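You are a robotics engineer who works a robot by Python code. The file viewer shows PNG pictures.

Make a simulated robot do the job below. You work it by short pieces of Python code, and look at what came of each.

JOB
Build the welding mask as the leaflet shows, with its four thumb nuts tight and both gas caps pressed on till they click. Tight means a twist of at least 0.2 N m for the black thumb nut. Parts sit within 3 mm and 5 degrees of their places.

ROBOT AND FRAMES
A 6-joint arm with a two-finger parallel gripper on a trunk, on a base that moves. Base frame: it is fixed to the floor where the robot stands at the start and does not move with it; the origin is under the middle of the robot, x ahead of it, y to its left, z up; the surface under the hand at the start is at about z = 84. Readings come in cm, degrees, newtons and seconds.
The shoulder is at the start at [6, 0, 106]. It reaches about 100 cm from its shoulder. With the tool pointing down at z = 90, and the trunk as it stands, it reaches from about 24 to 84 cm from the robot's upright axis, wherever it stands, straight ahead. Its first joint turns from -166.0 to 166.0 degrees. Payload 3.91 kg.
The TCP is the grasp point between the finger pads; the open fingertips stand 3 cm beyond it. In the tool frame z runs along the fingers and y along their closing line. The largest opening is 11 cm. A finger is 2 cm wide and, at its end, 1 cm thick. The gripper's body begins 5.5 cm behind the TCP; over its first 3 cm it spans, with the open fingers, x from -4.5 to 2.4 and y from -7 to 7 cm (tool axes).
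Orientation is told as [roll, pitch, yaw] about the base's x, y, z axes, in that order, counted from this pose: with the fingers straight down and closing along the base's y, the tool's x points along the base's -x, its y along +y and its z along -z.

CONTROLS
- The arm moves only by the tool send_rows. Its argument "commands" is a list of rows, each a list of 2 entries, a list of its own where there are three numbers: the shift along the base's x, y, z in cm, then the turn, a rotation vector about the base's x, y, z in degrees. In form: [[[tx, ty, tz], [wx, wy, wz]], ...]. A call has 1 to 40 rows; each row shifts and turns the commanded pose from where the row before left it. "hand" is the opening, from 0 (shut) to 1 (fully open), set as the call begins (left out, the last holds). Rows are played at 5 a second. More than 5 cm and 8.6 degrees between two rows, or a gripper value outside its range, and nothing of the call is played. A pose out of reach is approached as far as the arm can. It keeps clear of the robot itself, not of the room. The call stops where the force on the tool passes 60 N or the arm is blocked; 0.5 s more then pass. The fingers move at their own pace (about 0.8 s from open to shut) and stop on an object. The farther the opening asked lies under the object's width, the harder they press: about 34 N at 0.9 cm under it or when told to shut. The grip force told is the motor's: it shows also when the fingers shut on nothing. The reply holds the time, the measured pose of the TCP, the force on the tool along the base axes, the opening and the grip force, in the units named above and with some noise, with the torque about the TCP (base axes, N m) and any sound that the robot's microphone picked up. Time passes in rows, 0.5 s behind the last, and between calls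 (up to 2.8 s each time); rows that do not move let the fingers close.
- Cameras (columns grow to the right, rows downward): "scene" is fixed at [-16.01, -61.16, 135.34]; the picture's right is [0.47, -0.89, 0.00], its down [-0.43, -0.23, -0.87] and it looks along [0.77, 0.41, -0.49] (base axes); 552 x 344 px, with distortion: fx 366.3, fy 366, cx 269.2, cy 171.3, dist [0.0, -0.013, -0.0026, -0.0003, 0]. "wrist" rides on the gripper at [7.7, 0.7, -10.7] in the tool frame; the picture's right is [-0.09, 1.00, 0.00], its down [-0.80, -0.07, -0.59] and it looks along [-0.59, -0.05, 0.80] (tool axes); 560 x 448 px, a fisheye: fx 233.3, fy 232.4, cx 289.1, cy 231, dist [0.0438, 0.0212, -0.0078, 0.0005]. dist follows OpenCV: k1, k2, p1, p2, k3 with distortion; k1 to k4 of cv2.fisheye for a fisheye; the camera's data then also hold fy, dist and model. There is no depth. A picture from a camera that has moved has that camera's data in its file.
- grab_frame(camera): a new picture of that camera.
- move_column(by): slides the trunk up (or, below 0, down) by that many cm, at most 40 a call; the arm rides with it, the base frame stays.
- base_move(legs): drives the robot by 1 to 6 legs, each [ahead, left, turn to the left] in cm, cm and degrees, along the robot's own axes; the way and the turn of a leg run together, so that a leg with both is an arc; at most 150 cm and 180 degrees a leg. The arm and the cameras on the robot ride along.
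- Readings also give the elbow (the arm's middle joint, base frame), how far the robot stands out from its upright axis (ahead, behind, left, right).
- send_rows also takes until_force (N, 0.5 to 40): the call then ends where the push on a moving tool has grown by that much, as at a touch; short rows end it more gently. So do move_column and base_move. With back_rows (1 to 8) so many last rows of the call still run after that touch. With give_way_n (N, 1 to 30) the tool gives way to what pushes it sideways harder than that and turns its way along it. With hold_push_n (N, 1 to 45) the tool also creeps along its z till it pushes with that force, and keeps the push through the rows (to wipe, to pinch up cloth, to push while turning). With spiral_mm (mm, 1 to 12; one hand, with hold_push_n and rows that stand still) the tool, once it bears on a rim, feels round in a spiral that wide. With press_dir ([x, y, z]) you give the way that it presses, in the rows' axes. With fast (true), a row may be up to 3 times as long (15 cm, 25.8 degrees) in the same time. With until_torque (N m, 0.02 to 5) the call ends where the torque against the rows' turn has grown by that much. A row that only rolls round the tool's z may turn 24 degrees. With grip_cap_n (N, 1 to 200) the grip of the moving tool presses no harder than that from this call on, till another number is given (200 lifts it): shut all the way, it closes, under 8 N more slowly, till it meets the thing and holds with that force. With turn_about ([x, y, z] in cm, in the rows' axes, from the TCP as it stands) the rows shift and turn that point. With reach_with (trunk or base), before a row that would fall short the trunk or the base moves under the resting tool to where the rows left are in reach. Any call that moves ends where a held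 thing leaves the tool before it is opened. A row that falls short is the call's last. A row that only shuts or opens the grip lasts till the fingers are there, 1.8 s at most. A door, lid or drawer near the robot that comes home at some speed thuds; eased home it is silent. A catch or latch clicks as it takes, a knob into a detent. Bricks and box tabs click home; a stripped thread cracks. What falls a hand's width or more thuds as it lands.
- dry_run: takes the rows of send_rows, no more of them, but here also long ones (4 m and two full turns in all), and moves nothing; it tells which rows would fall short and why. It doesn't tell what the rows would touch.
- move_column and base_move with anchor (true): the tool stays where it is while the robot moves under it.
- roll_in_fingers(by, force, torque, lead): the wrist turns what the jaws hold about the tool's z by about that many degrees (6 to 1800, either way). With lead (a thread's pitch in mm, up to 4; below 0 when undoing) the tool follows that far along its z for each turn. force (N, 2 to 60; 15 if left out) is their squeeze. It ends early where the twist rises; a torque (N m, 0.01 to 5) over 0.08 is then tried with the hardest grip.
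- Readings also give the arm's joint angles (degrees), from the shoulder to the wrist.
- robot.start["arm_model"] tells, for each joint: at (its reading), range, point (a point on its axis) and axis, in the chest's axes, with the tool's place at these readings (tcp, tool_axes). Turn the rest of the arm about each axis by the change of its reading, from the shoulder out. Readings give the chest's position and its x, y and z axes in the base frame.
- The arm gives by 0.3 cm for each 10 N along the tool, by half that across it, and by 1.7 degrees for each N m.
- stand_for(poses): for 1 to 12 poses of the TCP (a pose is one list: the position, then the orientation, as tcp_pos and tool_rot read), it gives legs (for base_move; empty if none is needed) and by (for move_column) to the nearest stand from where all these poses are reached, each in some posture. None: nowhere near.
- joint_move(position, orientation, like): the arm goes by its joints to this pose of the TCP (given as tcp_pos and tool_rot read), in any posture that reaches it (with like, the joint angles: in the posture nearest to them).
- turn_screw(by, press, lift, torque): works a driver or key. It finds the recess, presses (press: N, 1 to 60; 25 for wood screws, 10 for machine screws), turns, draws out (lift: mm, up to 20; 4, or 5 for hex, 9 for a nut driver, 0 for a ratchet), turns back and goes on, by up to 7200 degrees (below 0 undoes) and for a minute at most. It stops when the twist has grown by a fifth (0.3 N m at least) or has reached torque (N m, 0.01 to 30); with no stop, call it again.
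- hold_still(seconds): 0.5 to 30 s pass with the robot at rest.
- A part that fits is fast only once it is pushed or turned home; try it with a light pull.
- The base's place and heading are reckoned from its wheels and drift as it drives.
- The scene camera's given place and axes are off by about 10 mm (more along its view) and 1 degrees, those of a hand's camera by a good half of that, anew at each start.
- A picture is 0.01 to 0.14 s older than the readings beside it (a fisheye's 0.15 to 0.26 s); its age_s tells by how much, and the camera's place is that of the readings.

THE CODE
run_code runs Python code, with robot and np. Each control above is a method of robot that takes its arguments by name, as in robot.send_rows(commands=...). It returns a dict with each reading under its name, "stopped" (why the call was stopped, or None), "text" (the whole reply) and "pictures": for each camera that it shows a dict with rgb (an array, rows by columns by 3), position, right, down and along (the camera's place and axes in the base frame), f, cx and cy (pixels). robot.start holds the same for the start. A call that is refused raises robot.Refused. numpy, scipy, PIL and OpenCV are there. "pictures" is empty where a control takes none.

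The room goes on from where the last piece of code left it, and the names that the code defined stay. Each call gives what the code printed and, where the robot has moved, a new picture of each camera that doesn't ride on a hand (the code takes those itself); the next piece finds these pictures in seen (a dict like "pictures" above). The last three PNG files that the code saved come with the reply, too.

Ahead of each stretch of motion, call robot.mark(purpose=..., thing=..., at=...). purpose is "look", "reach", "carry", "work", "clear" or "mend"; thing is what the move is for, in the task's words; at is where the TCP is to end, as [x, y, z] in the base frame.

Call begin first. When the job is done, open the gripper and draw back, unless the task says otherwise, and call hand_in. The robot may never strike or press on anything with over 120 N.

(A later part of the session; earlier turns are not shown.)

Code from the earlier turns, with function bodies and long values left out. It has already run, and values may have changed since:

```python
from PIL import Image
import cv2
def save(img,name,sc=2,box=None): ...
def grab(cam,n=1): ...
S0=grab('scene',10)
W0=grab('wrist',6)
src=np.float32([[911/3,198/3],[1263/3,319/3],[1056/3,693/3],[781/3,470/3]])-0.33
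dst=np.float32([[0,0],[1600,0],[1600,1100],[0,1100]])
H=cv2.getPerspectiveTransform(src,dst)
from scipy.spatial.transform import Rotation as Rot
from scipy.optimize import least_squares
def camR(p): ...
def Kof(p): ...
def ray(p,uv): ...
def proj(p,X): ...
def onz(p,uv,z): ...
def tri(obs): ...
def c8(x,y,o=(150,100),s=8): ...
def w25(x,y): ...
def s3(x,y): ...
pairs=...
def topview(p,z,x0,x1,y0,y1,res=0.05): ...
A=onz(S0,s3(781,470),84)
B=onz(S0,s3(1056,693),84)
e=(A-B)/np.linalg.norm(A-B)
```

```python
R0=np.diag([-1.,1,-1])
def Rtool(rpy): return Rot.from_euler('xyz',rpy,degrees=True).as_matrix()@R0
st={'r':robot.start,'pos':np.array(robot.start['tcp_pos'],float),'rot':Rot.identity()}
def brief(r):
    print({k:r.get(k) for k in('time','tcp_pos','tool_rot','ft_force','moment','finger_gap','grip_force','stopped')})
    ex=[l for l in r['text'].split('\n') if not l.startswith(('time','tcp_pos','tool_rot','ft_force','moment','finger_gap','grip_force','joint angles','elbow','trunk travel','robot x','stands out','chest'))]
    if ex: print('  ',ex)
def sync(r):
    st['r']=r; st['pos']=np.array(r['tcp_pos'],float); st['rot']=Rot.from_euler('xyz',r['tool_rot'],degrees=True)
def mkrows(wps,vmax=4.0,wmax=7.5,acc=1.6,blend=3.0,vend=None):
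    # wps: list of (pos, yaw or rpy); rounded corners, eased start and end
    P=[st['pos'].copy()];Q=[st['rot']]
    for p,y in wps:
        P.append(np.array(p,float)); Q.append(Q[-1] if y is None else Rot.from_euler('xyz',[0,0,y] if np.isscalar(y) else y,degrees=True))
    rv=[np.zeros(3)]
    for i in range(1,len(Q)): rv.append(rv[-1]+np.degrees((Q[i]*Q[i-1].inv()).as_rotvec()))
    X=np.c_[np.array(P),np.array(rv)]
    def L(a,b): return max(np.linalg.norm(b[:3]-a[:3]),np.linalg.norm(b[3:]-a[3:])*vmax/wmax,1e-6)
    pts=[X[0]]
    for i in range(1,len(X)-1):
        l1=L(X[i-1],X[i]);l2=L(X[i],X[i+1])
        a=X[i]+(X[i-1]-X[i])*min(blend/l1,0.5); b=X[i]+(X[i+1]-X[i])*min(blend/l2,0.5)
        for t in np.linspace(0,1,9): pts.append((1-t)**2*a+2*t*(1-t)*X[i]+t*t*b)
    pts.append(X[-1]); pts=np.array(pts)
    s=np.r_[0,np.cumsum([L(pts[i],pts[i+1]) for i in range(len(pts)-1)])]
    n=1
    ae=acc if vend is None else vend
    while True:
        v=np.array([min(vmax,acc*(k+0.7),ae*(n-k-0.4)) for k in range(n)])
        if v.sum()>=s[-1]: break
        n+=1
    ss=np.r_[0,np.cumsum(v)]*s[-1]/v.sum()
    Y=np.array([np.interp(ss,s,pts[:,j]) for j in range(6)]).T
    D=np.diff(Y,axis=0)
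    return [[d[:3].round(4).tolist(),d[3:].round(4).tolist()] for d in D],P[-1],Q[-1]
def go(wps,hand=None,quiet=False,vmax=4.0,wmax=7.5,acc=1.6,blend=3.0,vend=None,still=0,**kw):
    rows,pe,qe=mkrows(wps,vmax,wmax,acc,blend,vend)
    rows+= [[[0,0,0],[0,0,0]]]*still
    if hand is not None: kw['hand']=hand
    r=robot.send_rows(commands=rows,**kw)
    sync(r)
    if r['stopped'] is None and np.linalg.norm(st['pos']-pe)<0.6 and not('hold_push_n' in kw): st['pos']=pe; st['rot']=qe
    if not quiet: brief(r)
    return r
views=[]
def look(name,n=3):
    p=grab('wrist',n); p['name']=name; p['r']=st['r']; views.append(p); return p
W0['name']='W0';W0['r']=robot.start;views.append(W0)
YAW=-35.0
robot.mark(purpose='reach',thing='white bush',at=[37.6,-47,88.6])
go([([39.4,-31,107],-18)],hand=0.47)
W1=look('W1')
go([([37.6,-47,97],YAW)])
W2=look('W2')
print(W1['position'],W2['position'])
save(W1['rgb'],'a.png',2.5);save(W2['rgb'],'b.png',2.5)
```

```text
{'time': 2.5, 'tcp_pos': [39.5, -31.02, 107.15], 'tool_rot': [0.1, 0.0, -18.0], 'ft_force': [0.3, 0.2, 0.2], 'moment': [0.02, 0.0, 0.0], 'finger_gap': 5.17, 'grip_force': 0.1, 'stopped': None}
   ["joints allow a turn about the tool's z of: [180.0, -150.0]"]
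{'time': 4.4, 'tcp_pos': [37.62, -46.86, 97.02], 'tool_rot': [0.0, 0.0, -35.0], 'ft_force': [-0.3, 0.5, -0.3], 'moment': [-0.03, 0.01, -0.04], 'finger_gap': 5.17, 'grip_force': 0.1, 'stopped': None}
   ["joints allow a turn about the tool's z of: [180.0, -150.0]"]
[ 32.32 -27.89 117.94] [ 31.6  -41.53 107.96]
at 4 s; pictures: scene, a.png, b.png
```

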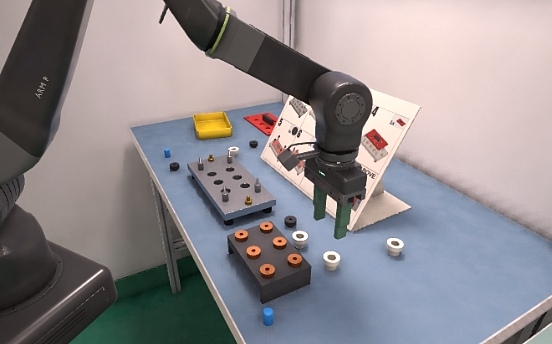

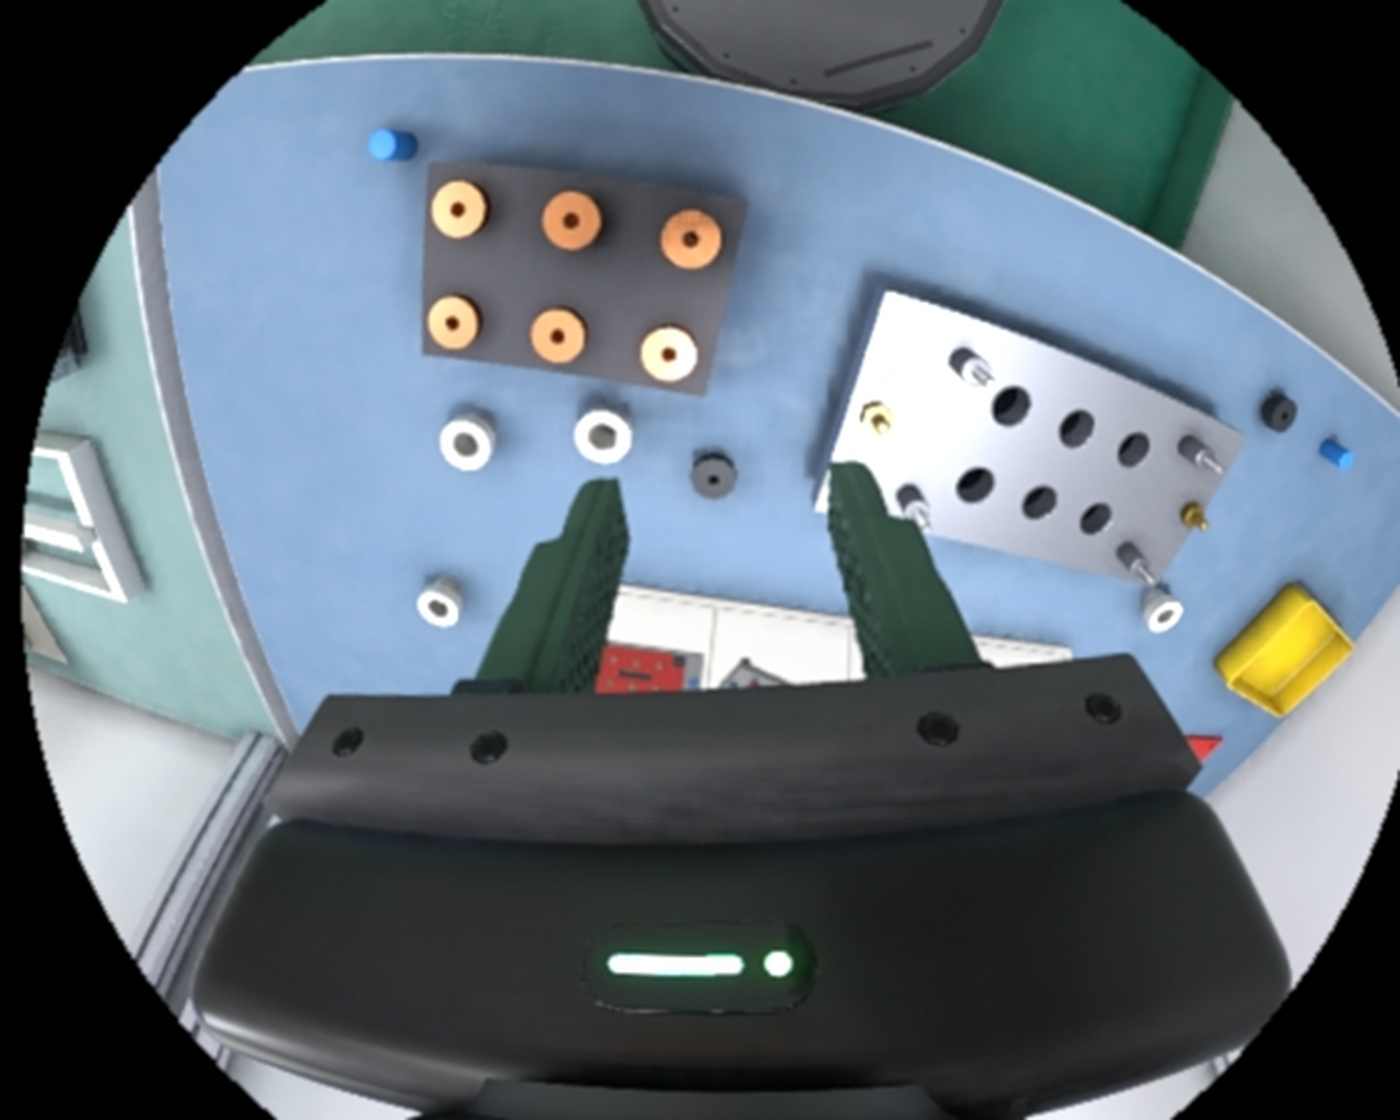

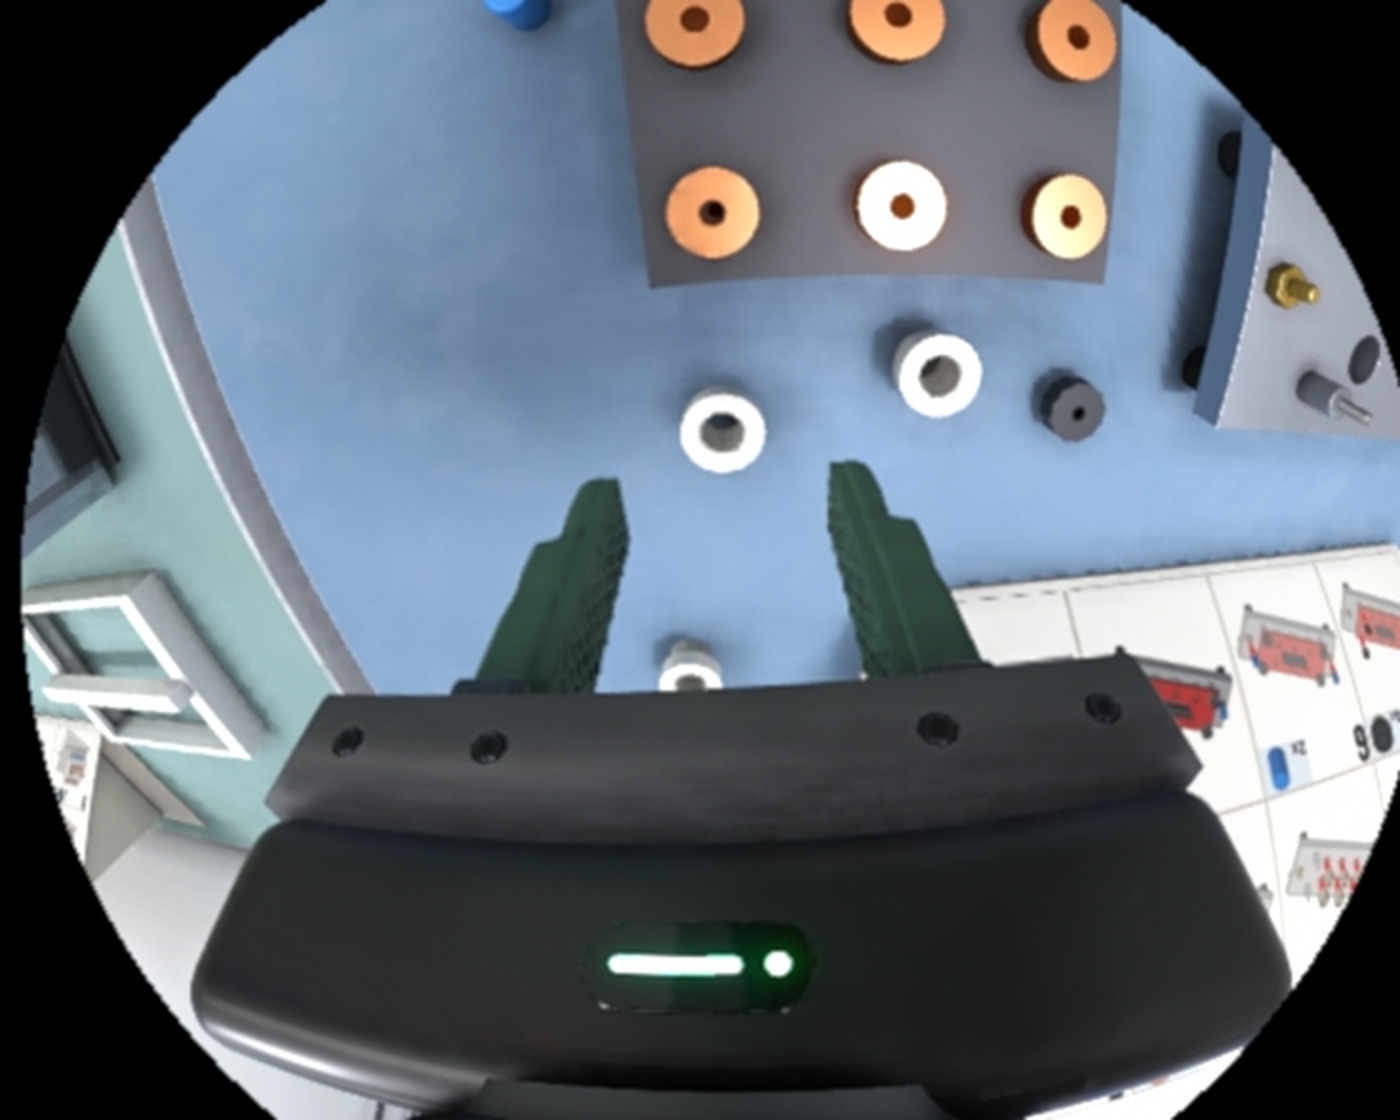

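```python
for i in range(4):
    q=robot.grab_frame(camera='wrist'); p=q['pictures']['wrist']; print(p['position'].tolist(),p['right'].tolist(),p['along'].tolist(),p['age_s'])
print(q['text'],q['taken'])
from scipy.ndimage import map_coordinates,gaussian_filter1d
def edgepts(p,C,r,sign,w=0.35,ch=None,n=48,angs=None):
    # radial edge search about the circle (C,r); sign=+1: brighter outside
    img=p['rgb'].astype(float); g=img.mean(2) if ch is None else img@np.array(ch,float)
    A=np.linspace(0,2*np.pi,n,endpoint=False) if angs is None else np.radians(angs)
    rs=np.linspace(max(r-w,0.01),r+w,41); out=[];strg=[]
    for a in A:
        X=np.c_[C[0]+rs*np.cos(a),C[1]+rs*np.sin(a),np.full(41,C[2])]
        uv=proj(p,X); v=map_coordinates(g,[uv[:,1],uv[:,0]],order=3 if False else 1,mode='nearest')
        step=np.linalg.norm(uv[-1]-uv[0])/40
        d=gaussian_filter1d(v,max(0.6/step,1),order=1,mode='nearest')/step
        d=np.abs(d) if sign==0 else d*sign
        k=int(np.argmax(d))
        if k<2 or k>38: continue
        o=0.5*(d[k-1]-d[k+1])/(d[k-1]-2*d[k]+d[k+1]-1e-9)
        out.append(uv[k]+o*(uv[k+1]-uv[k-1])/2); strg.append(d[k])
    return np.array(out),np.array(strg)
def fitc(p,C,r,sign,w=0.35,ch=None,fixr=False,it=3,angs=None):
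    C=np.array(C,float)
    for i in range(it):
        uv,s=edgepts(p,C,r,sign,w if i==0 else w*0.7,ch,angs=angs)
        if len(uv)<6: return None
        k=s>0.3*np.median(s); uv=uv[k]
        X=onz(p,uv,C[2])[:,:2]
        f=lambda q:np.linalg.norm(X-q[:2],axis=1)-(r if fixr else q[2])
        so=least_squares(f,[C[0],C[1],r],loss='cauchy',f_scale=0.025)
        C[:2]=so.x[:2]; r=r if fixr else so.x[2]
    return C,r,np.median(np.abs(so.fun)),uv
def show(p,circs,name,box=None,sc=4,pts=()):
    if box is None:
        c=np.array([proj(p,C) for C,r in circs]); box=(int(max(0,c[:,0].min()-45)),int(max(0,c[:,1].min()-45)),int(min(p['rgb'].shape[1],c[:,0].max()+45)),int(min(p['rgb'].shape[0],c[:,1].max()+45)))
    im=np.array(Image.fromarray(p['rgb']).crop(box).resize(((box[2]-box[0])*sc,(box[3]-box[1])*sc),Image.BICUBIC))
    A=np.linspace(0,2*np.pi,36,endpoint=False)
    for C,r in circs:
        uv=proj(p,np.c_[C[0]+r*np.cos(A),C[1]+r*np.sin(A),np.full(36,C[2])])
        for q in np.r_[uv,[proj(p,C)]]: cv2.circle(im,tuple(((q+0.5-box[:2])*sc-0.5).round().astype(int).tolist()),1,(0,255,0),-1)
    for X in pts: cv2.circle(im,tuple(((proj(p,X)+0.5-box[:2])*sc-0.5).round().astype(int).tolist()),2,(255,0,255),-1)
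    Image.fromarray(im).save(name)
init={'S0':{k:v[0] for k,v in pairs.items()},'W0':{k:v[1] for k,v in pairs.items()},
'W1':{k:w25(*v) for k,v in dict(h1=(1011,405),h2=(1076,428),h3=(1133,449),h4=(975,484),h5=(1039,501),h6=(1095,518),c1=(458,209),c2=(571,220),c3=(691,239),c4=(452,323),c5=(557,336),c6=(668,354),b1=(466,444),b2=(602,436),b3=(438,607),b4=(1164,614)).items()},
'W2':{k:w25(*v) for k,v in dict(c1=(694,19),c2=(897,15),c3=(1078,37),c4=(712,212),c5=(902,206),c6=(1070,216),b1=(722,433),b2=(939,375),h4=(1364,359)).items()}}
V={'S0':S0,'W0':W0,'W1':W1,'W2':W2}
Z={'h':87.5,'c':89.2,'b':86.5}
obs={}
for vn,d in init.items():
    cs=[]
    for k,uv in d.items():
        if k[0] not in Z or len(k)!=2: continue
        C=onz(V[vn],uv,Z[k[0]])
        r0,sg,w={'h':(1.05,1,0.45),'c':(0.35,1,0.3),'b':(0.65,1,0.35)}[k[0]]
        f=fitc(V[vn],C,r0,sg,w,ch=[1,0,0] if k[0]=='c' else None)
        if f is None: continue
        obs[(vn,k)]=proj(V[vn],f[0]); cs.append(f[:2]); print(vn,k,f[0],round(f[1],3),round(f[2],3))
    if vn!='S0': show(V[vn],cs,vn+'.png',sc=3)
```

```text
[31.6, -41.53, 107.96] [0.6438, 0.7652, 0.0016] [0.4553, -0.3814, -0.8046] 0.224
[31.6, -41.53, 107.96] [0.6438, 0.7652, 0.0016] [0.4553, -0.3814, -0.8046] 0.224
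[31.6, -41.53, 107.96] [0.6438, 0.7652, 0.0016] [0.4553, -0.3814, -0.8046] 0.224
[31.6, -41.53, 107.96] [0.6438, 0.7652, 0.0016] [0.4553, -0.3814, -0.8046] 0.224
taken 
S0 h1 [ 45.96 -16.42  87.5 ] 1.204 0.028
S0 h2 [ 48.59 -12.44  87.5 ] 1.187 0.023
S0 h3 [51.31 -8.5  87.5 ] 1.19 0.026
S0 h4 [ 50.35 -19.31  87.5 ] 1.177 0.028
S0 h5 [ 52.94 -15.37  87.5 ] 1.2 0.014
S0 h6 [ 55.64 -11.38  87.5 ] 1.145 0.019
S0 c1 [ 25.77 -38.69  89.2 ] 0.341 0.013
S0 c2 [ 28.83 -34.18  89.2 ] 0.334 0.016
S0 c3 [ 31.91 -29.63  89.2 ] 0.349 0.013
S0 c4 [ 30.47 -41.88  89.2 ] 0.375 0.013
S0 c5 [ 33.55 -37.31  89.2 ] 0.327 0.012
S0 c6 [ 36.51 -32.79  89.2 ] 0.346 0.016
S0 b1 [ 36.78 -46.9   86.5 ] 0.789 0.022
S0 b2 [ 39.82 -38.91  86.5 ] 0.795 0.02
S0 b3 [ 46.61 -56.88  86.5 ] 0.792 0.011
S0 b4 [68.55 -4.19 86.5 ] 0.702 0.012
W0 h1 [ 47.71 -17.25  87.5 ] 1.186 0.015
W0 h2 [ 50.53 -13.24  87.5 ] 1.187 0.011
W0 h3 [53.36 -9.22 87.5 ] 1.19 0.009
W0 h4 [ 52.05 -20.33  87.5 ] 1.176 0.012
W0 h5 [ 54.86 -16.31  87.5 ] 1.181 0.01
W0 h6 [ 57.73 -12.29  87.5 ] 1.192 0.013
W0 c1 [ 26.74 -39.47  89.2 ] 0.293 0.006
W0 c2 [ 29.95 -34.92  89.2 ] 0.308 0.007
W0 c3 [ 33.16 -30.35  89.2 ] 0.315 0.011
W0 c4 [ 31.42 -42.72  89.2 ] 0.302 0.007
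W0 c5 [ 34.62 -38.18  89.2 ] 0.309 0.007
W0 c6 [ 37.81 -33.61  89.2 ] 0.305 0.007
W0 b1 [ 37.91 -47.54  86.5 ] 0.76 0.009
W0 b2 [ 41.19 -39.57  86.5 ] 0.777 0.007
W0 b3 [ 47.52 -57.72  86.5 ] 0.719 0.008
W0 b4 [71.49 -4.66 86.5 ] 0.696 0.01
W1 h1 [ 48.18 -16.49  87.5 ] 1.228 0.012
W1 h2 [ 51.08 -12.39  87.5 ] 1.238 0.013
W1 h3 [53.98 -8.28 87.5 ] 1.235 0.013
W1 h4 [ 52.58 -19.64  87.5 ] 1.222 0.016
W1 h5 [ 55.49 -15.53  87.5 ] 1.225 0.012
W1 h6 [ 58.38 -11.44  87.5 ] 1.222 0.014
W1 c1 [ 26.87 -39.14  89.2 ] 0.337 0.005
W1 c2 [ 30.12 -34.52  89.2 ] 0.362 0.005
W1 c3 [ 33.37 -29.91  89.2 ] 0.36 0.004
W1 c4 [ 31.57 -42.43  89.2 ] 0.328 0.009
W1 c5 [ 34.83 -37.83  89.2 ] 0.334 0.007
W1 c6 [ 38.07 -33.21  89.2 ] 0.326 0.007
W1 b1 [ 38.11 -47.38  86.5 ] 0.783 0.01
W1 b2 [ 41.44 -39.38  86.5 ] 0.796 0.012
W1 b3 [ 47.76 -57.68  86.5 ] 0.755 0.015
W1 b4 [72.26 -3.98 86.5 ] 0.694 0.013
W2 c1 [ 26.92 -38.61  89.2 ] 0.395 0.004
W2 c2 [ 30.23 -33.92  89.2 ] 0.388 0.005
W2 c3 [ 33.55 -29.21  89.2 ] 0.384 0.004
W2 c4 [ 31.66 -42.    89.2 ] 0.381 0.004
W2 c5 [ 34.98 -37.31  89.2 ] 0.371 0.005
W2 c6 [ 38.31 -32.6   89.2 ] 0.369 0.004
W2 b1 [ 38.26 -47.17  86.5 ] 0.849 0.014
W2 b2 [ 41.66 -39.01  86.5 ] 0.834 0.01
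W2 h4 [ 53.22 -18.55  87.5 ] 1.282 0.01
at 4 s; pictures: W0.png, W1.png, W2.png
```

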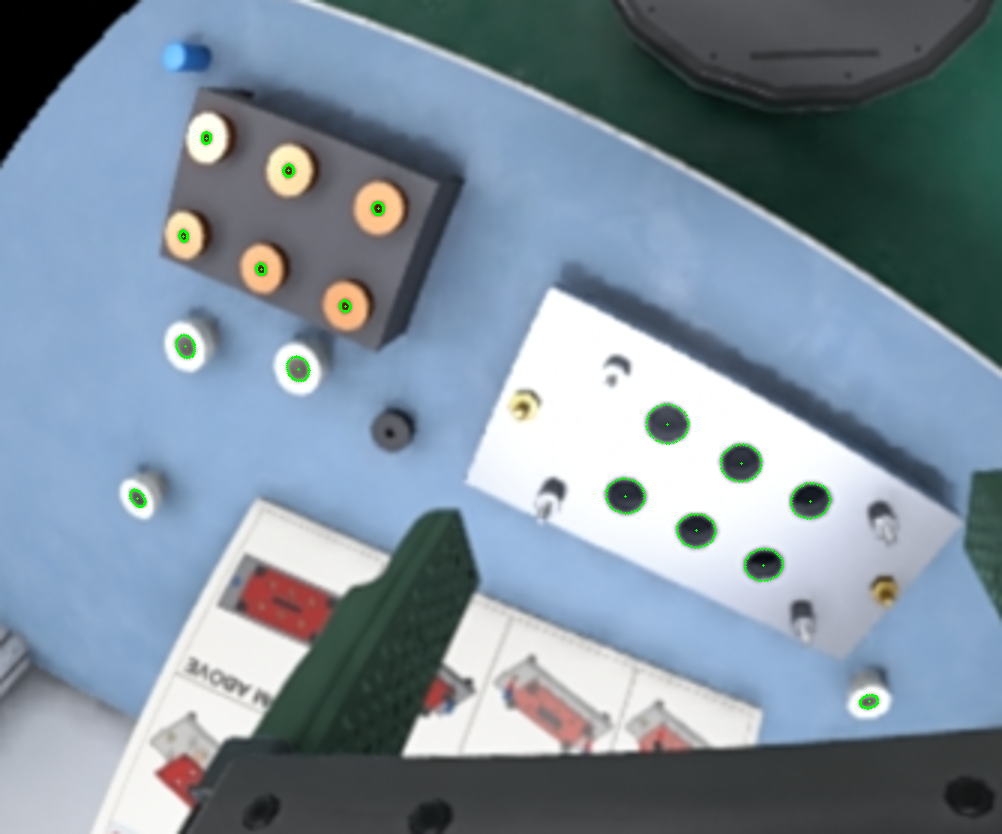

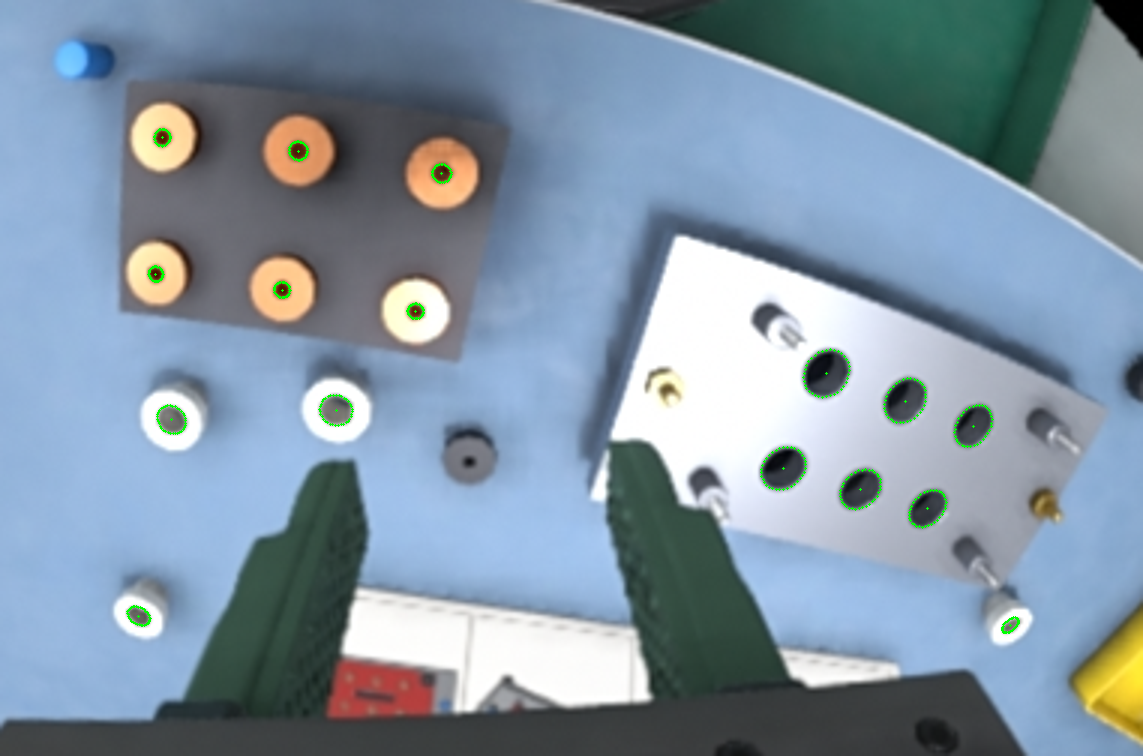

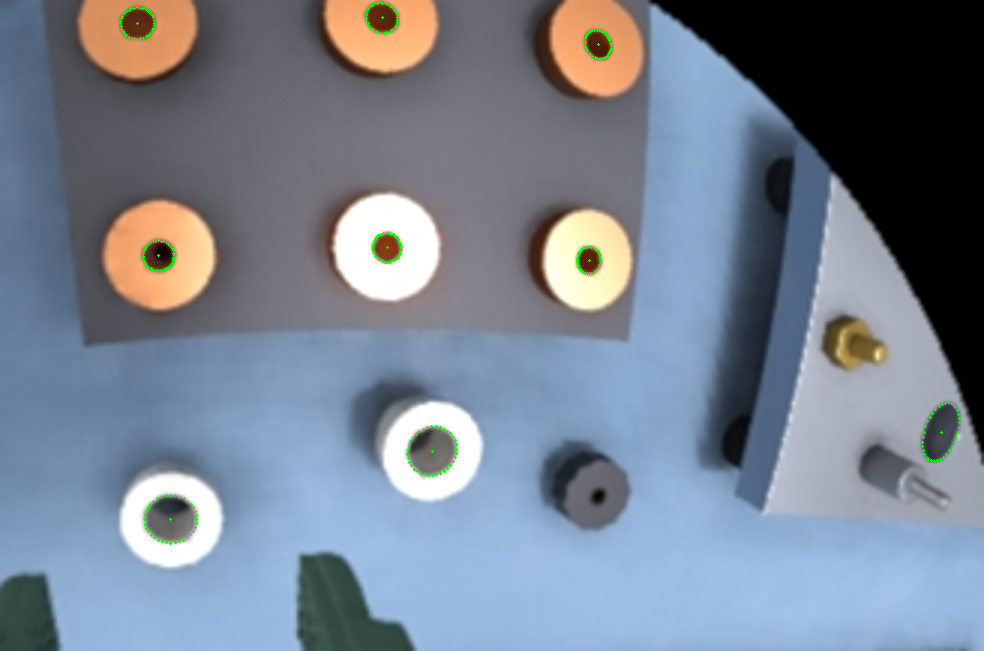

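```python
save(W2['rgb'],'a.png',10,(215,170,375,250))
def corr(p,c):
    q=dict(p); R=camR(p); q['position']=p['position']+np.array(c[:3])@R
    Rn=Rot.from_rotvec(np.radians(c[3:6])).as_matrix()@R
    q['right'],q['down'],q['along']=Rn; return q
def shiftv(p,c):
    q=dict(p); Rm=Rot.from_rotvec(np.radians(c[3:6])).as_matrix()
    t=np.array(p['r']['tcp_pos'])
    q['position']=t+Rm@(p['position']-t)+c[:3]
    for k in('right','down','along'): q[k]=Rm@p[k]
    return q
def toolcam(p):
    Rt=Rtool(p['r']['tool_rot']); t=np.array(p['r']['tcp_pos'])
    q=dict(p); q['position']=Rt.T@(p['position']-t)
    for k in('right','down','along'): q[k]=Rt.T@p[k]
    return q
for v in(W0,W1,W2):
    q=toolcam(v); print(q['position'].round(3),[np.round(q[k],4).tolist() for k in('right','down','along')])
def BA(obs,V,tips=None,verbose=True):
    keys=sorted({k for _,k in obs}); cl=sorted({k[0] for k in keys}); wv=[v for v in V if v[0]=='W']
    x0=np.r_[np.zeros(12),np.zeros(6*len(wv)),[Z[c] for c in cl],np.concatenate([onz(V[vn],uv,Z[k[0]])[:2] for k in keys for vn,uv in [next((a[0],b) for a,b in obs.items() if a[1]==k)]]),[1.0,3.0]]
    o=12+6*len(wv)
    def unpack(x):
        cams={'S0':corr(V['S0'],x[6:12])} if 'S0' in V else {}
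        for i,v in enumerate(wv): cams[v]=shiftv(corr(V[v],x[:6]),x[12+6*i:18+6*i])
        zz=dict(zip(cl,x[o:o+len(cl)])); P={k:np.r_[x[o+len(cl)+2*i:o+len(cl)+2*i+2],zz[k[0]]] for i,k in enumerate(keys)}
        return cams,P
    def f(x):
        cams,P=unpack(x)
        r=[(proj(cams[vn],P[k])-uv)/0.2 for (vn,k),uv in obs.items()]
        r+=[x[:3]/0.4,x[3:6]/0.5,x[6:9]/1.0,x[9:12]/1.0]
        for i in range(len(wv)): r+=[x[12+6*i:15+6*i]/0.06,x[15+6*i:18+6*i]/0.07]
        r+=[[(x[-2]-1)/0.2,(x[-1]-3)/0.1]]
        if tips:
            tc=corr(TC,x[:6])
            for (sx,sy,g),uv in tips: r.append((proj(tc,[sx*x[-2],sy*g/2,x[-1]])-uv)/0.7)
        return np.concatenate(r)
    so=least_squares(f,x0,loss='soft_l1'); cams,P=unpack(so.x)
    sd=np.sqrt(np.diag(np.linalg.inv(so.jac.T@so.jac)))
    if verbose:
        print('wrist',so.x[:6],'+-',sd[:6]);print('scene',so.x[6:12],'+-',sd[6:12]);print('views',so.x[12:o].reshape(-1,6));print('tip',so.x[-2:])
        print('rms px',np.sqrt(np.mean((so.fun[:2*len(obs)]*0.2)**2)),'z sd',sd[o:o+len(cl)])
        if tips: print(so.fun[-2*len(tips):]*0.7)
        for k in P: print(k,P[k])
    return so.x[:6],so.x[6:12],cams,P
TC=toolcam(W0)
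cw,cs_,cams,P=BA(obs,V)
tc=corr(TC,cw)
for g in(5.17,11.01):
    for sy in(-1,1):
        for sx in(1,-1): print(g,sy,sx,(proj(tc,[sx,sy*g/2,3])+0.5)*2.5,(proj(TC,[sx,sy*g/2,3])+0.5)*2.5)
save(W0['rgb'],'b.png',7,(180,170,410,250))
```

```text
[  7.7    0.89 -10.88] [[-0.0885, 0.9961, 0.0004], [-0.8005, -0.0708, -0.5951], [-0.5927, -0.053, 0.8037]]
[  7.8    0.78 -10.79] [[-0.0906, 0.9959, -0.0016], [-0.801, -0.0738, -0.594], [-0.5917, -0.0526, 0.8045]]
[  7.99   0.91 -10.94] [[-0.0885, 0.9961, -0.0016], [-0.8013, -0.0721, -0.5939], [-0.5917, -0.0513, 0.8046]]
wrist [0.   0.24 0.22 0.19 0.25 0.29] +- [0.31 0.39 0.43 0.2  0.25 0.31]
scene [ 0.53 -0.88  1.05 -0.31 -0.71 -0.83] +- [0.33 0.48 0.41 0.15 0.36 0.22]
views [[ 0.01  0.03  0.01  0.03 -0.01 -0.07]
 [-0.03 -0.02 -0.1  -0.03  0.   -0.01]
 [ 0.01 -0.01  0.06  0.    0.01  0.09]]
tip [1. 3.]
rms px 0.06471618507383112 z sd [0.52 0.51 0.52]
b1 [ 38.29 -47.34  87.21]
b2 [ 41.53 -39.44  87.21]
b3 [ 47.81 -57.47  87.21]
b4 [71.27 -5.03 87.21]
c1 [ 27.35 -39.11  90.1 ]
c2 [ 30.49 -34.65  90.1 ]
c3 [ 33.63 -30.18  90.1 ]
c4 [ 31.89 -42.33  90.1 ]
c5 [ 35.03 -37.85  90.1 ]
c6 [ 38.17 -33.38  90.1 ]
h1 [ 47.72 -17.35  88.67]
h2 [ 50.46 -13.45  88.67]
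h3 [53.2  -9.56 88.67]
h4 [ 51.95 -20.34  88.67]
h5 [ 54.68 -16.43  88.67]
h6 [ 57.43 -12.53  88.67]
5.17 -1 1 [618.47 467.37] [616.9  480.02]
5.17 -1 -1 [631.27 530.87] [629.85 542.15]
5.17 1 1 [815.24 452.17] [811.18 464.27]
5.17 1 -1 [815.63 517.83] [811.85 528.53]
11.01 -1 1 [516.15 478.38] [515.74 490.95]
11.01 -1 -1 [534.46 538.98] [534.14 550.31]
11.01 1 1 [924.01 447.13] [918.64 458.51]
11.01 1 -1 [917.69 511.97] [912.66 522.05]
at 4 s; pictures: a.png, b.png
```

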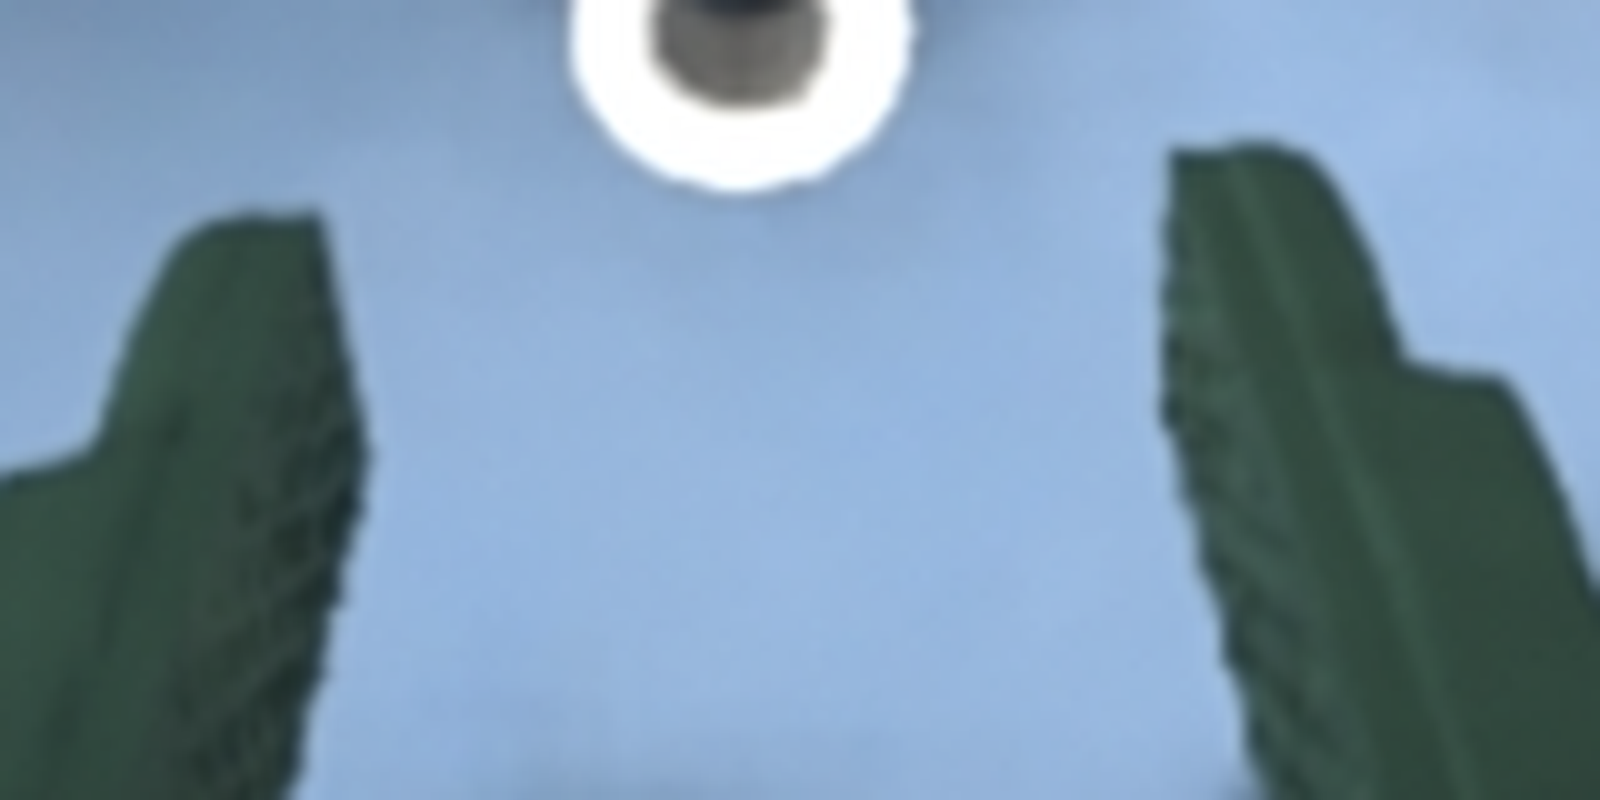

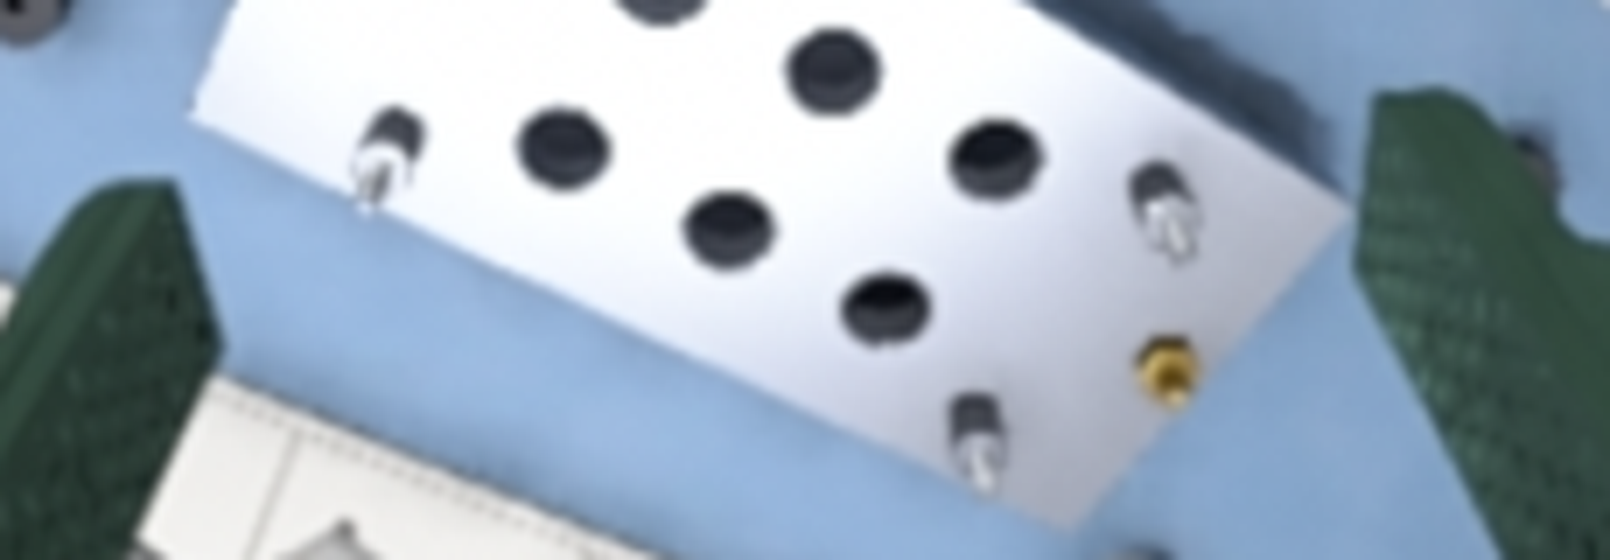

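```python
MNT=np.array([7.7,0.7,-10.7])
MR=camR(TC)
def camtcp(p):
    Rt=camR(p).T@MR   # tool axes in base
    return p['position']-Rt@MNT, Rot.from_matrix(Rt@R0).as_euler('xyz',degrees=True)
for v in(W0,W1,W2): print(camtcp(v),v['r']['tcp_pos'],v['r']['tool_rot'],v['r']['chest position'],v['r']['robot x, y, heading'])
for i in range(3):
    r=robot.hold_still(seconds=0.5); p=grab('wrist'); print(r['tcp_pos'],r['tool_rot'],r['joint angles'],r['chest position'],r['robot x, y, heading'],camtcp(p),p['position'])
    print(fitc(p,[38.26,-47.17,86.5],0.85,1)[:2],proj(p,fitc(p,[38.26,-47.17,86.5],0.85,1)[0]))
print(obs[('W2','b1')])
```

```text
(array([ 41.43, -14.1 , 114.57]), array([-0. ,  0.1, -0. ])) [41.43, -14.29, 114.39] [0.0, 0.1, 0.0] [-0.05, 0.02, 106.03] [-0.07, -0.05, 0.1]
(array([ 39.42, -30.91, 107.23]), array([  0.22,   0.07, -18.12])) [39.5, -31.02, 107.15] [0.1, 0.0, -18.0] [0.17, -0.08, 105.98] [-0.07, -0.05, 0.1]
(array([ 37.51, -46.49,  97.25]), array([  0.12,   0.07, -35.  ])) [37.62, -46.86, 97.02] [0.0, 0.0, -35.0] [0.12, -0.24, 105.98] [-0.07, -0.05, 0.1]
[37.63, -46.85, 97.02] [0.0, -0.1, -34.9] [49.2, 45.3, 0.0, 74.2, 0.0, 60.3, -14.3] [0.12, -0.24, 105.98] [-0.07, -0.05, 0.1] (array([ 37.52, -46.48,  97.25]), array([  0.09,   0.04, -34.96])) [ 31.61 -41.51 107.96]
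(array([ 38.32, -47.08,  86.5 ]), np.float64(0.8306347882017031)) [289.43 172.65]
[37.64, -46.85, 97.02] [0.0, -0.1, -34.9] [49.2, 45.3, 0.0, 74.2, 0.0, 60.3, -14.3] [0.12, -0.24, 105.98] [-0.07, -0.05, 0.1] (array([ 37.52, -46.48,  97.25]), array([  0.09,   0.04, -34.95])) [ 31.61 -41.51 107.96]
(array([ 38.32, -47.1 ,  86.5 ]), np.float64(0.8557510447262608)) [289.26 172.72]
[37.64, -46.85, 97.02] [0.0, -0.1, -34.9] [49.2, 45.3, 0.0, 74.2, 0.0, 60.3, -14.3] [0.12, -0.24, 105.98] [-0.07, -0.05, 0.1] (array([ 37.52, -46.48,  97.25]), array([  0.09,   0.04, -34.95])) [ 31.61 -41.51 107.96]
(array([ 38.32, -47.09,  86.5 ]), np.float64(0.8528438617654154)) [289.31 172.69]
[288.47 172.76]
at 6 s; pictures: scene
```

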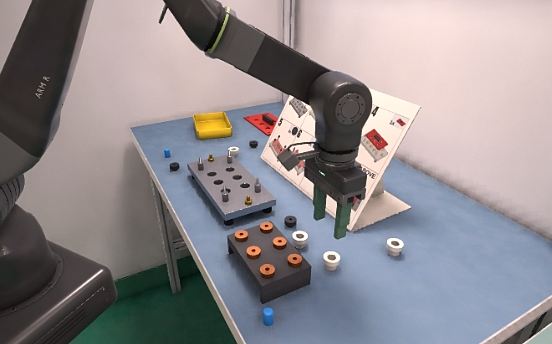

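```python
sync_keep=(st['pos'].copy(),st['rot']); st['r']=r
W2=look('W2b',4); V['W2']=W2
RAD={'h':(1.2,1,0.3,None),'c':(0.37,1,0.25,[1,0,0]),'b':(0.8,1,0.3,None)}
for (vn,k) in list(obs):
    if vn=='W2':
        r0,sg,w,ch=RAD[k[0]]; f=fitc(W2,onz(W2,obs[(vn,k)],Z[k[0]]),r0,sg,w,ch); obs[(vn,k)]=proj(W2,f[0])
tips=[((1,-1,5.17),(246.7,190.7)),((-1,-1,5.17),(251.7,215.0)),((1,1,5.17),(331.5,184.5)),((-1,1,5.17),(330.7,210.5)),
((1,-1,11.01),(204.4,195.2)),((-1,-1,11.01),(211.8,219.5)),((1,1,11.01),(375.8,182.9)),((-1,1,11.01),(372.9,207.4))]
TC=dict(TC); TC['position']=MNT.copy()
def shiftv(p,c):
    q=dict(p); Rm=Rot.from_rotvec(np.radians(c[3:6])).as_matrix(); t=p['position']
    q['position']=t+c[:3]
    for k in('right','down','along'): q[k]=Rm@p[k]
    return q
def BA(obs,V,tips=None,verbose=True,sv=(0.06,0.07),extra=None):
    keys=sorted({k for _,k in obs}); cl=sorted({k[0] for k in keys}); wv=[v for v in V if v[0]=='W']
    x0=np.r_[np.zeros(12),np.zeros(6*len(wv)),[Z[c] for c in cl],np.concatenate([onz(V[vn],uv,Z[k[0]])[:2] for k in keys for vn,uv in [next((a[0],b) for a,b in obs.items() if a[1]==k)]]),[0,1.0,3.0]]
    o=12+6*len(wv); byv={v:[k for (vn,k) in obs if vn==v] for v in V}
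    UV={v:np.array([obs[(v,k)] for k in byv[v]]) for v in V}
    def unpack(x):
        cams={'S0':corr(V['S0'],x[6:12])} if 'S0' in V else {}
        for i,v in enumerate(wv): cams[v]=shiftv(corr(V[v],x[:6]),x[12+6*i:18+6*i])
        zz=dict(zip(cl,x[o:o+len(cl)])); P={k:np.r_[x[o+len(cl)+2*i:o+len(cl)+2*i+2],zz[k[0]]] for i,k in enumerate(keys)}
        return cams,P
    def f(x):
        cams,P=unpack(x)
        r=[((proj(cams[v],np.array([P[k] for k in byv[v]]))-UV[v])/0.15).ravel() for v in V]
        r+=[x[:3]/0.5,x[3:6]/0.5,x[6:9]/1.0,x[9:12]/1.0]
        for i in range(len(wv)): r+=[x[12+6*i:15+6*i]/sv[0],x[15+6*i:18+6*i]/sv[1]]
        r+=[[x[-3]/0.2,(x[-2]-1)/0.2,(x[-1]-3)/0.07]]
        if extra: r+=[extra(x,P)]
        if tips:
            tc=corr(TC,x[:6])
            for (sx,sy,g),uv in tips: r.append((proj(tc,[sx*x[-2],sy*(g+x[-3])/2,x[-1]])-uv)/0.5)
        return np.concatenate(r)
    so=least_squares(f,x0,loss='soft_l1'); cams,P=unpack(so.x)
    sd=np.sqrt(np.diag(np.linalg.inv(so.jac.T@so.jac)))
    if verbose:
        print('cost',so.cost,'wrist',so.x[:6],'+-',sd[:6]);print('scene',so.x[6:12],'+-',sd[6:12]);print('views',so.x[12:o].reshape(-1,6));print('tip',so.x[-3:])
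        print('rms px',np.sqrt(np.mean((so.fun[:2*len(obs)]*0.15)**2)),'z sd',sd[o:o+len(cl)])
        if tips: print(so.fun[-2*len(tips):]*0.5)
        print({k:P[k].round(2).tolist() for k in P})
    return so.x[:6],so.x[6:12],cams,P
cw,cs_,cams,P=BA(obs,V,tips)
def fromread(p):
    q=dict(p); Rt=Rtool(p['r']['tool_rot']); q['position']=np.array(p['r']['tcp_pos'])+Rt@MNT
    q['right'],q['down'],q['along']=MR@Rt.T; return q
_=BA(obs,{k:(fromread(v) if k[0]=='W' else v) for k,v in V.items()},tips)
```

```text
cost 15.211960032732616 wrist [0.03 0.01 0.61 0.15 0.27 0.38] +- [0.03 0.06 0.14 0.15 0.12 0.12]
scene [ 0.65 -0.57  1.39 -0.29 -0.6  -0.77] +- [0.2  0.21 0.24 0.12 0.16 0.11]
views [[ 0.01  0.02 -0.    0.04  0.01 -0.04]
 [-0.01 -0.   -0.06 -0.01  0.01  0.04]
 [-0.   -0.02  0.07 -0.04  0.01  0.01]]
tip [0.18 0.95 2.99]
rms px 0.06115756017622438 z sd [0.2  0.19 0.2 ]
[ 0.03  0.12  0.08  0.54 -0.34  0.11  0.19 -0.33  0.02 -0.03 -0.08 -0.78  0.08 -0.26 -0.    0.41]
{'b1': [38.34, -47.3, 86.84], 'b2': [41.56, -39.4, 86.84], 'b3': [47.86, -57.39, 86.84], 'b4': [71.12, -5.04, 86.84], 'c1': [27.4, -39.12, 89.72], 'c2': [30.53, -34.65, 89.72], 'c3': [33.66, -30.17, 89.72], 'c4': [31.96, -42.31, 89.72], 'c5': [35.08, -37.84, 89.72], 'c6': [38.2, -33.36, 89.72], 'h1': [47.7, -17.35, 88.3], 'h2': [50.42, -13.45, 88.3], 'h3': [53.14, -9.57, 88.3], 'h4': [51.92, -20.32, 88.3], 'h5': [54.63, -16.42, 88.3], 'h6': [57.37, -12.52, 88.3]}
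cost 17.953484078763395 wrist [0.   0.03 0.6  0.08 0.17 0.46] +- [0.04 0.06 0.14 0.15 0.12 0.13]
scene [ 1.14 -0.34  1.04 -0.26 -0.45 -0.67] +- [0.21 0.21 0.26 0.12 0.16 0.11]
views [[ 0.04  0.06  0.01 -0.   -0.02  0.02]
 [-0.03 -0.11 -0.18  0.    0.   -0.02]
 [-0.01  0.01  0.07 -0.01  0.03  0.02]]
tip [0.18 0.95 2.99]
rms px 0.06092859370927386 z sd [0.21 0.2  0.21]
[ 0.09  0.05  0.06  0.47 -0.28  0.17  0.19 -0.29  0.04 -0.16 -0.13 -0.91  0.09 -0.12 -0.03  0.5 ]
{'b1': [38.49, -47.68, 86.46], 'b2': [41.71, -39.72, 86.46], 'b3': [48.11, -57.81, 86.46], 'b4': [71.31, -5.06, 86.46], 'c1': [27.46, -39.48, 89.36], 'c2': [30.59, -34.97, 89.36], 'c3': [33.72, -30.46, 89.36], 'c4': [32.05, -42.68, 89.36], 'c5': [35.18, -38.16, 89.36], 'c6': [38.3, -33.65, 89.36], 'h1': [47.81, -17.51, 87.93], 'h2': [50.53, -13.59, 87.93], 'h3': [53.25, -9.67, 87.93], 'h4': [52.06, -20.49, 87.93], 'h5': [54.77, -16.56, 87.93], 'h6': [57.51, -12.63, 87.93]}
at 6 s; pictures: none, as the robot has not moved
```

```python
SC=cams['S0']; C0,C1,C2=cams['W0'],cams['W1'],cams['W2']
for c in(SC,C1,C2):
    print('flange',fitc(c,P['b1'],1.6,-1,0.3)[:3],'bore',fitc(c,P['b1'],0.8,1,0.3)[:2],'cu',fitc(c,P['c4'],1.3,-1,0.3,[1,0,0])[:2],'hole',fitc(c,P['h4'],1.2,1,0.3)[:2])
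def zat(p,uv,xy):  # height where a ray passes a vertical line
    d=ray(p,uv); t=((np.array(xy[:2])-p['position'][:2])@d[:2])/(d[:2]@d[:2]); X=p['position']+t*d; return X
def c9(x,y): return c8(x,y,(215,205),9)
for k,r,uv in(('b1',1.55,c9(1048,522)),('b1',1.55,c9(1048,560)),('b1',1.1,c9(1046,592)),('b3',1.55,c9(1618,392)),('b3',1.55,c9(1616,425)),('b3',1.1,c9(1612,462)),('c1',1.3,c9(470,630)),('c1',1.3,c9(470,661))):
    e=P[k][:2]-SC['position'][:2]; e/=np.linalg.norm(e)
    print(k,zat(SC,uv,P[k][:2]-r*e))
pairs2={'rack1':[(SC,c9(430,730)),(C1,w25(430,161))],'rack2':[(SC,c9(866,552)),(C1,w25(422,354)),(C2,w25(652,288))],'rack3':[(SC,c9(112,275)),(C1,w25(746,203))],
'pc1':[(SC,c8(604,916)),(C0,w25(592,305)),(C1,w25(887,291))],'pc2':[(SC,c8(1005,795)),(C0,w25(520,466)),(C2,w25(1219,425))],'pc3':[(SC,c8(298,514)),(C0,w25(932,497)),(C1,w25(1243,435))],
'p1tip':[(SC,c8(597,692)),(C1,w25(989,377))],'p2tip':[(SC,c8(860,624)),(C2,w25(1369,416)),(C0,w25(582,496))],'p3tip':[(SC,c8(401,456)),(C1,w25(1220,468)),(C0,w25(872,514))],'p4tip':[(SC,c8(635,402)),(C1,w25(1154,584)),(C0,w25(802,598))],
'g1tip':[(SC,c8(788,768)),(C2,w25(1313,293))],'g2tip':[(SC,c8(487,435)),(C1,w25(1205,525))],
'n1':[(SC,c9(680,128)),(C1,w25(713,479)),(C2,w25(1078,413))],'n2':[(SC,c8(196,517)),(C1,w25(1283,414))],'cap1':[(SC,c9(478,955)),(C1,w25(383,144))],'cap2':[(SC,c8(135,398)),(C1,w25(1345,461))]}
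T={}
for k,v in pairs2.items(): T[k],e=tri(v); print(k,T[k],e)
print('rack foot',zat(SC,c9(428,892),T['rack1']),zat(SC,c9(853,710),T['rack2']))
Hs=np.array([P['h%d'%i] for i in range(1,7)]); cen=Hs.mean(0)
ev=(Hs[2]+Hs[5]-Hs[0]-Hs[3]); ev/=np.linalg.norm(ev); eu=np.array([ev[1],-ev[0],0]); print(cen,np.degrees(np.arctan2(eu[1],eu[0])))
for k,X in list(T.items())+list(P.items()): print(k,np.round([(X-cen)@eu,(X-cen)@ev,X[2]],2))
```

```text
flange (array([ 38.48, -47.26,  86.84]), np.float64(1.6277352877407982), np.float64(0.022149528919683803)) bore (array([ 38.33, -47.31,  86.84]), np.float64(0.7840756384218391)) cu (array([ 31.94, -42.33,  89.72]), np.float64(1.2939014605704868)) hole (array([ 51.93, -20.33,  88.3 ]), np.float64(1.1723989834543753))
flange (array([ 38.38, -47.37,  86.84]), np.float64(1.6581156678565576), np.float64(0.012237166486576023)) bore (array([ 38.35, -47.29,  86.84]), np.float64(0.7674900703983532)) cu (array([ 31.94, -42.3 ,  89.72]), np.float64(1.323147164440842)) hole (array([ 51.92, -20.33,  88.3 ]), np.float64(1.1642118430337765))
flange (array([ 38.39, -47.31,  86.84]), np.float64(1.6193649287359884), np.float64(0.00818498566039294)) bore (array([ 38.34, -47.29,  86.84]), np.float64(0.8191309860215631)) cu (array([ 31.96, -42.3 ,  89.72]), np.float64(1.3047807148264992)) hole (array([ 51.92, -20.31,  88.3 ]), np.float64(1.1704906440151628))
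b1 [ 36.86 -47.74  86.83]
b1 [ 36.88 -47.82  85.78]
b1 [ 37.32 -47.73  84.45]
b3 [ 46.32 -57.61  86.78]
b3 [ 46.33 -57.71  85.87]
b3 [ 46.78 -57.76  84.45]
c1 [ 26.23 -39.68  89.65]
c1 [ 26.23 -39.67  88.84]
rack1 [ 24.43 -39.67  88.67] [array([-0.5,  0.1]), array([-0.3,  0.6])]
rack2 [ 32.45 -45.31  88.72] [array([ 0., -0.]), array([0.1, 0.1]), array([-0.2, -0.1])]
rack3 [ 33.1  -27.26  88.75] [array([ 0.1, -0. ]), array([ 0.1, -0.1])]
pc1 [ 39.55 -22.4   88.12] [array([-0.6,  0.3]), array([-0.5,  0.3]), array([0.1, 0.6])]
pc2 [ 49.98 -29.69  88.13] [array([ 0.1, -0. ]), array([-0. ,  0.1]), array([ 0.1, -0.2])]
pc3 [55.01 -0.14 88.07] [array([0.2, 0.2]), array([-0.2,  0.1]), array([ 0.6, -0.2])]
p1tip [ 43.87 -19.74  92.29] [array([-0.5,  0. ]), array([-0.6,  0.7])]
p2tip [ 50.96 -24.38  91.92] [array([-0.2,  0.4]), array([0.5, 0.8]), array([-0.1,  0. ])]
p3tip [53.81 -5.65 92.06] [array([-0.4,  0.3]), array([0.2, 0.6]), array([-0.5,  0.2])]
p4tip [ 60.66 -10.36  92.15] [array([-0.4, -0. ]), array([-0.5, -0.9]), array([-0.3,  1.1])]
g1tip [ 45.31 -25.19  90.4 ] [array([0.2, 0.3]), array([0.8, 0.1])]
g2tip [59.28 -5.13 90.38] [array([-0.2, -0. ]), array([-0.3,  0.2])]
n1 [ 46.85 -34.94  86.13] [array([0.1, 0.2]), array([-0.2,  0.1]), array([ 0.7, -0.1])]
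n2 [55.65  5.19 86.47] [array([0., 0.]), array([ 0., -0.])]
cap1 [ 21.62 -42.15  86.89] [array([-0.2,  0.1]), array([-0.1,  0.2])]
cap2 [61.97 13.33 86.73] [array([0., 0.]), array([ 0.1, -0. ])]
rack foot [ 24.42 -39.64  84.37] [ 32.43 -45.25  84.37]
[ 52.53 -14.94  88.3 ] -34.957370528183176
rack1 [ -8.86 -36.37  88.67]
rack2 [  0.94 -36.4   88.72]
rack3 [ -8.87 -21.23  88.75]
pc1 [ -6.37 -13.55  88.12]
pc2 [  6.36 -13.55  88.13]
pc3 [-6.44 13.55 88.07]
p1tip [-4.35 -8.9  92.29]
p2tip [ 4.12 -8.63 91.92]
p3tip [-4.28  8.34 92.06]
p4tip [ 4.03  8.41 92.15]
g1tip [ -0.04 -12.54  90.4 ]
g2tip [-0.09 11.91 90.38]
n1 [  6.81 -19.65  86.13]
n2 [-8.98 18.29 86.47]
cap1 [ -9.75 -40.01  86.89]
cap2 [-8.46 28.57 86.73]
b1 [  6.91 -34.65  86.84]
b2 [  5.03 -26.33  86.84]
b3 [ 20.5  -37.47  86.84]
b4 [ 9.56 18.77 86.84]
c1 [ -6.74 -34.21  89.72]
c2 [ -6.74 -28.76  89.72]
c3 [ -6.74 -23.3   89.72]
c4 [ -1.18 -34.23  89.72]
c5 [ -1.18 -28.76  89.72]
c6 [ -1.19 -23.31  89.72]
h1 [-2.58 -4.74 88.3 ]
h2 [-2.58  0.01 88.3 ]
h3 [-2.58  4.75 88.3 ]
h4 [ 2.58 -4.76 88.3 ]
h5 [ 2.57 -0.01 88.3 ]
h6 [ 2.58  4.75 88.3 ]
at 6 s; pictures: none, as the robot has not moved
```

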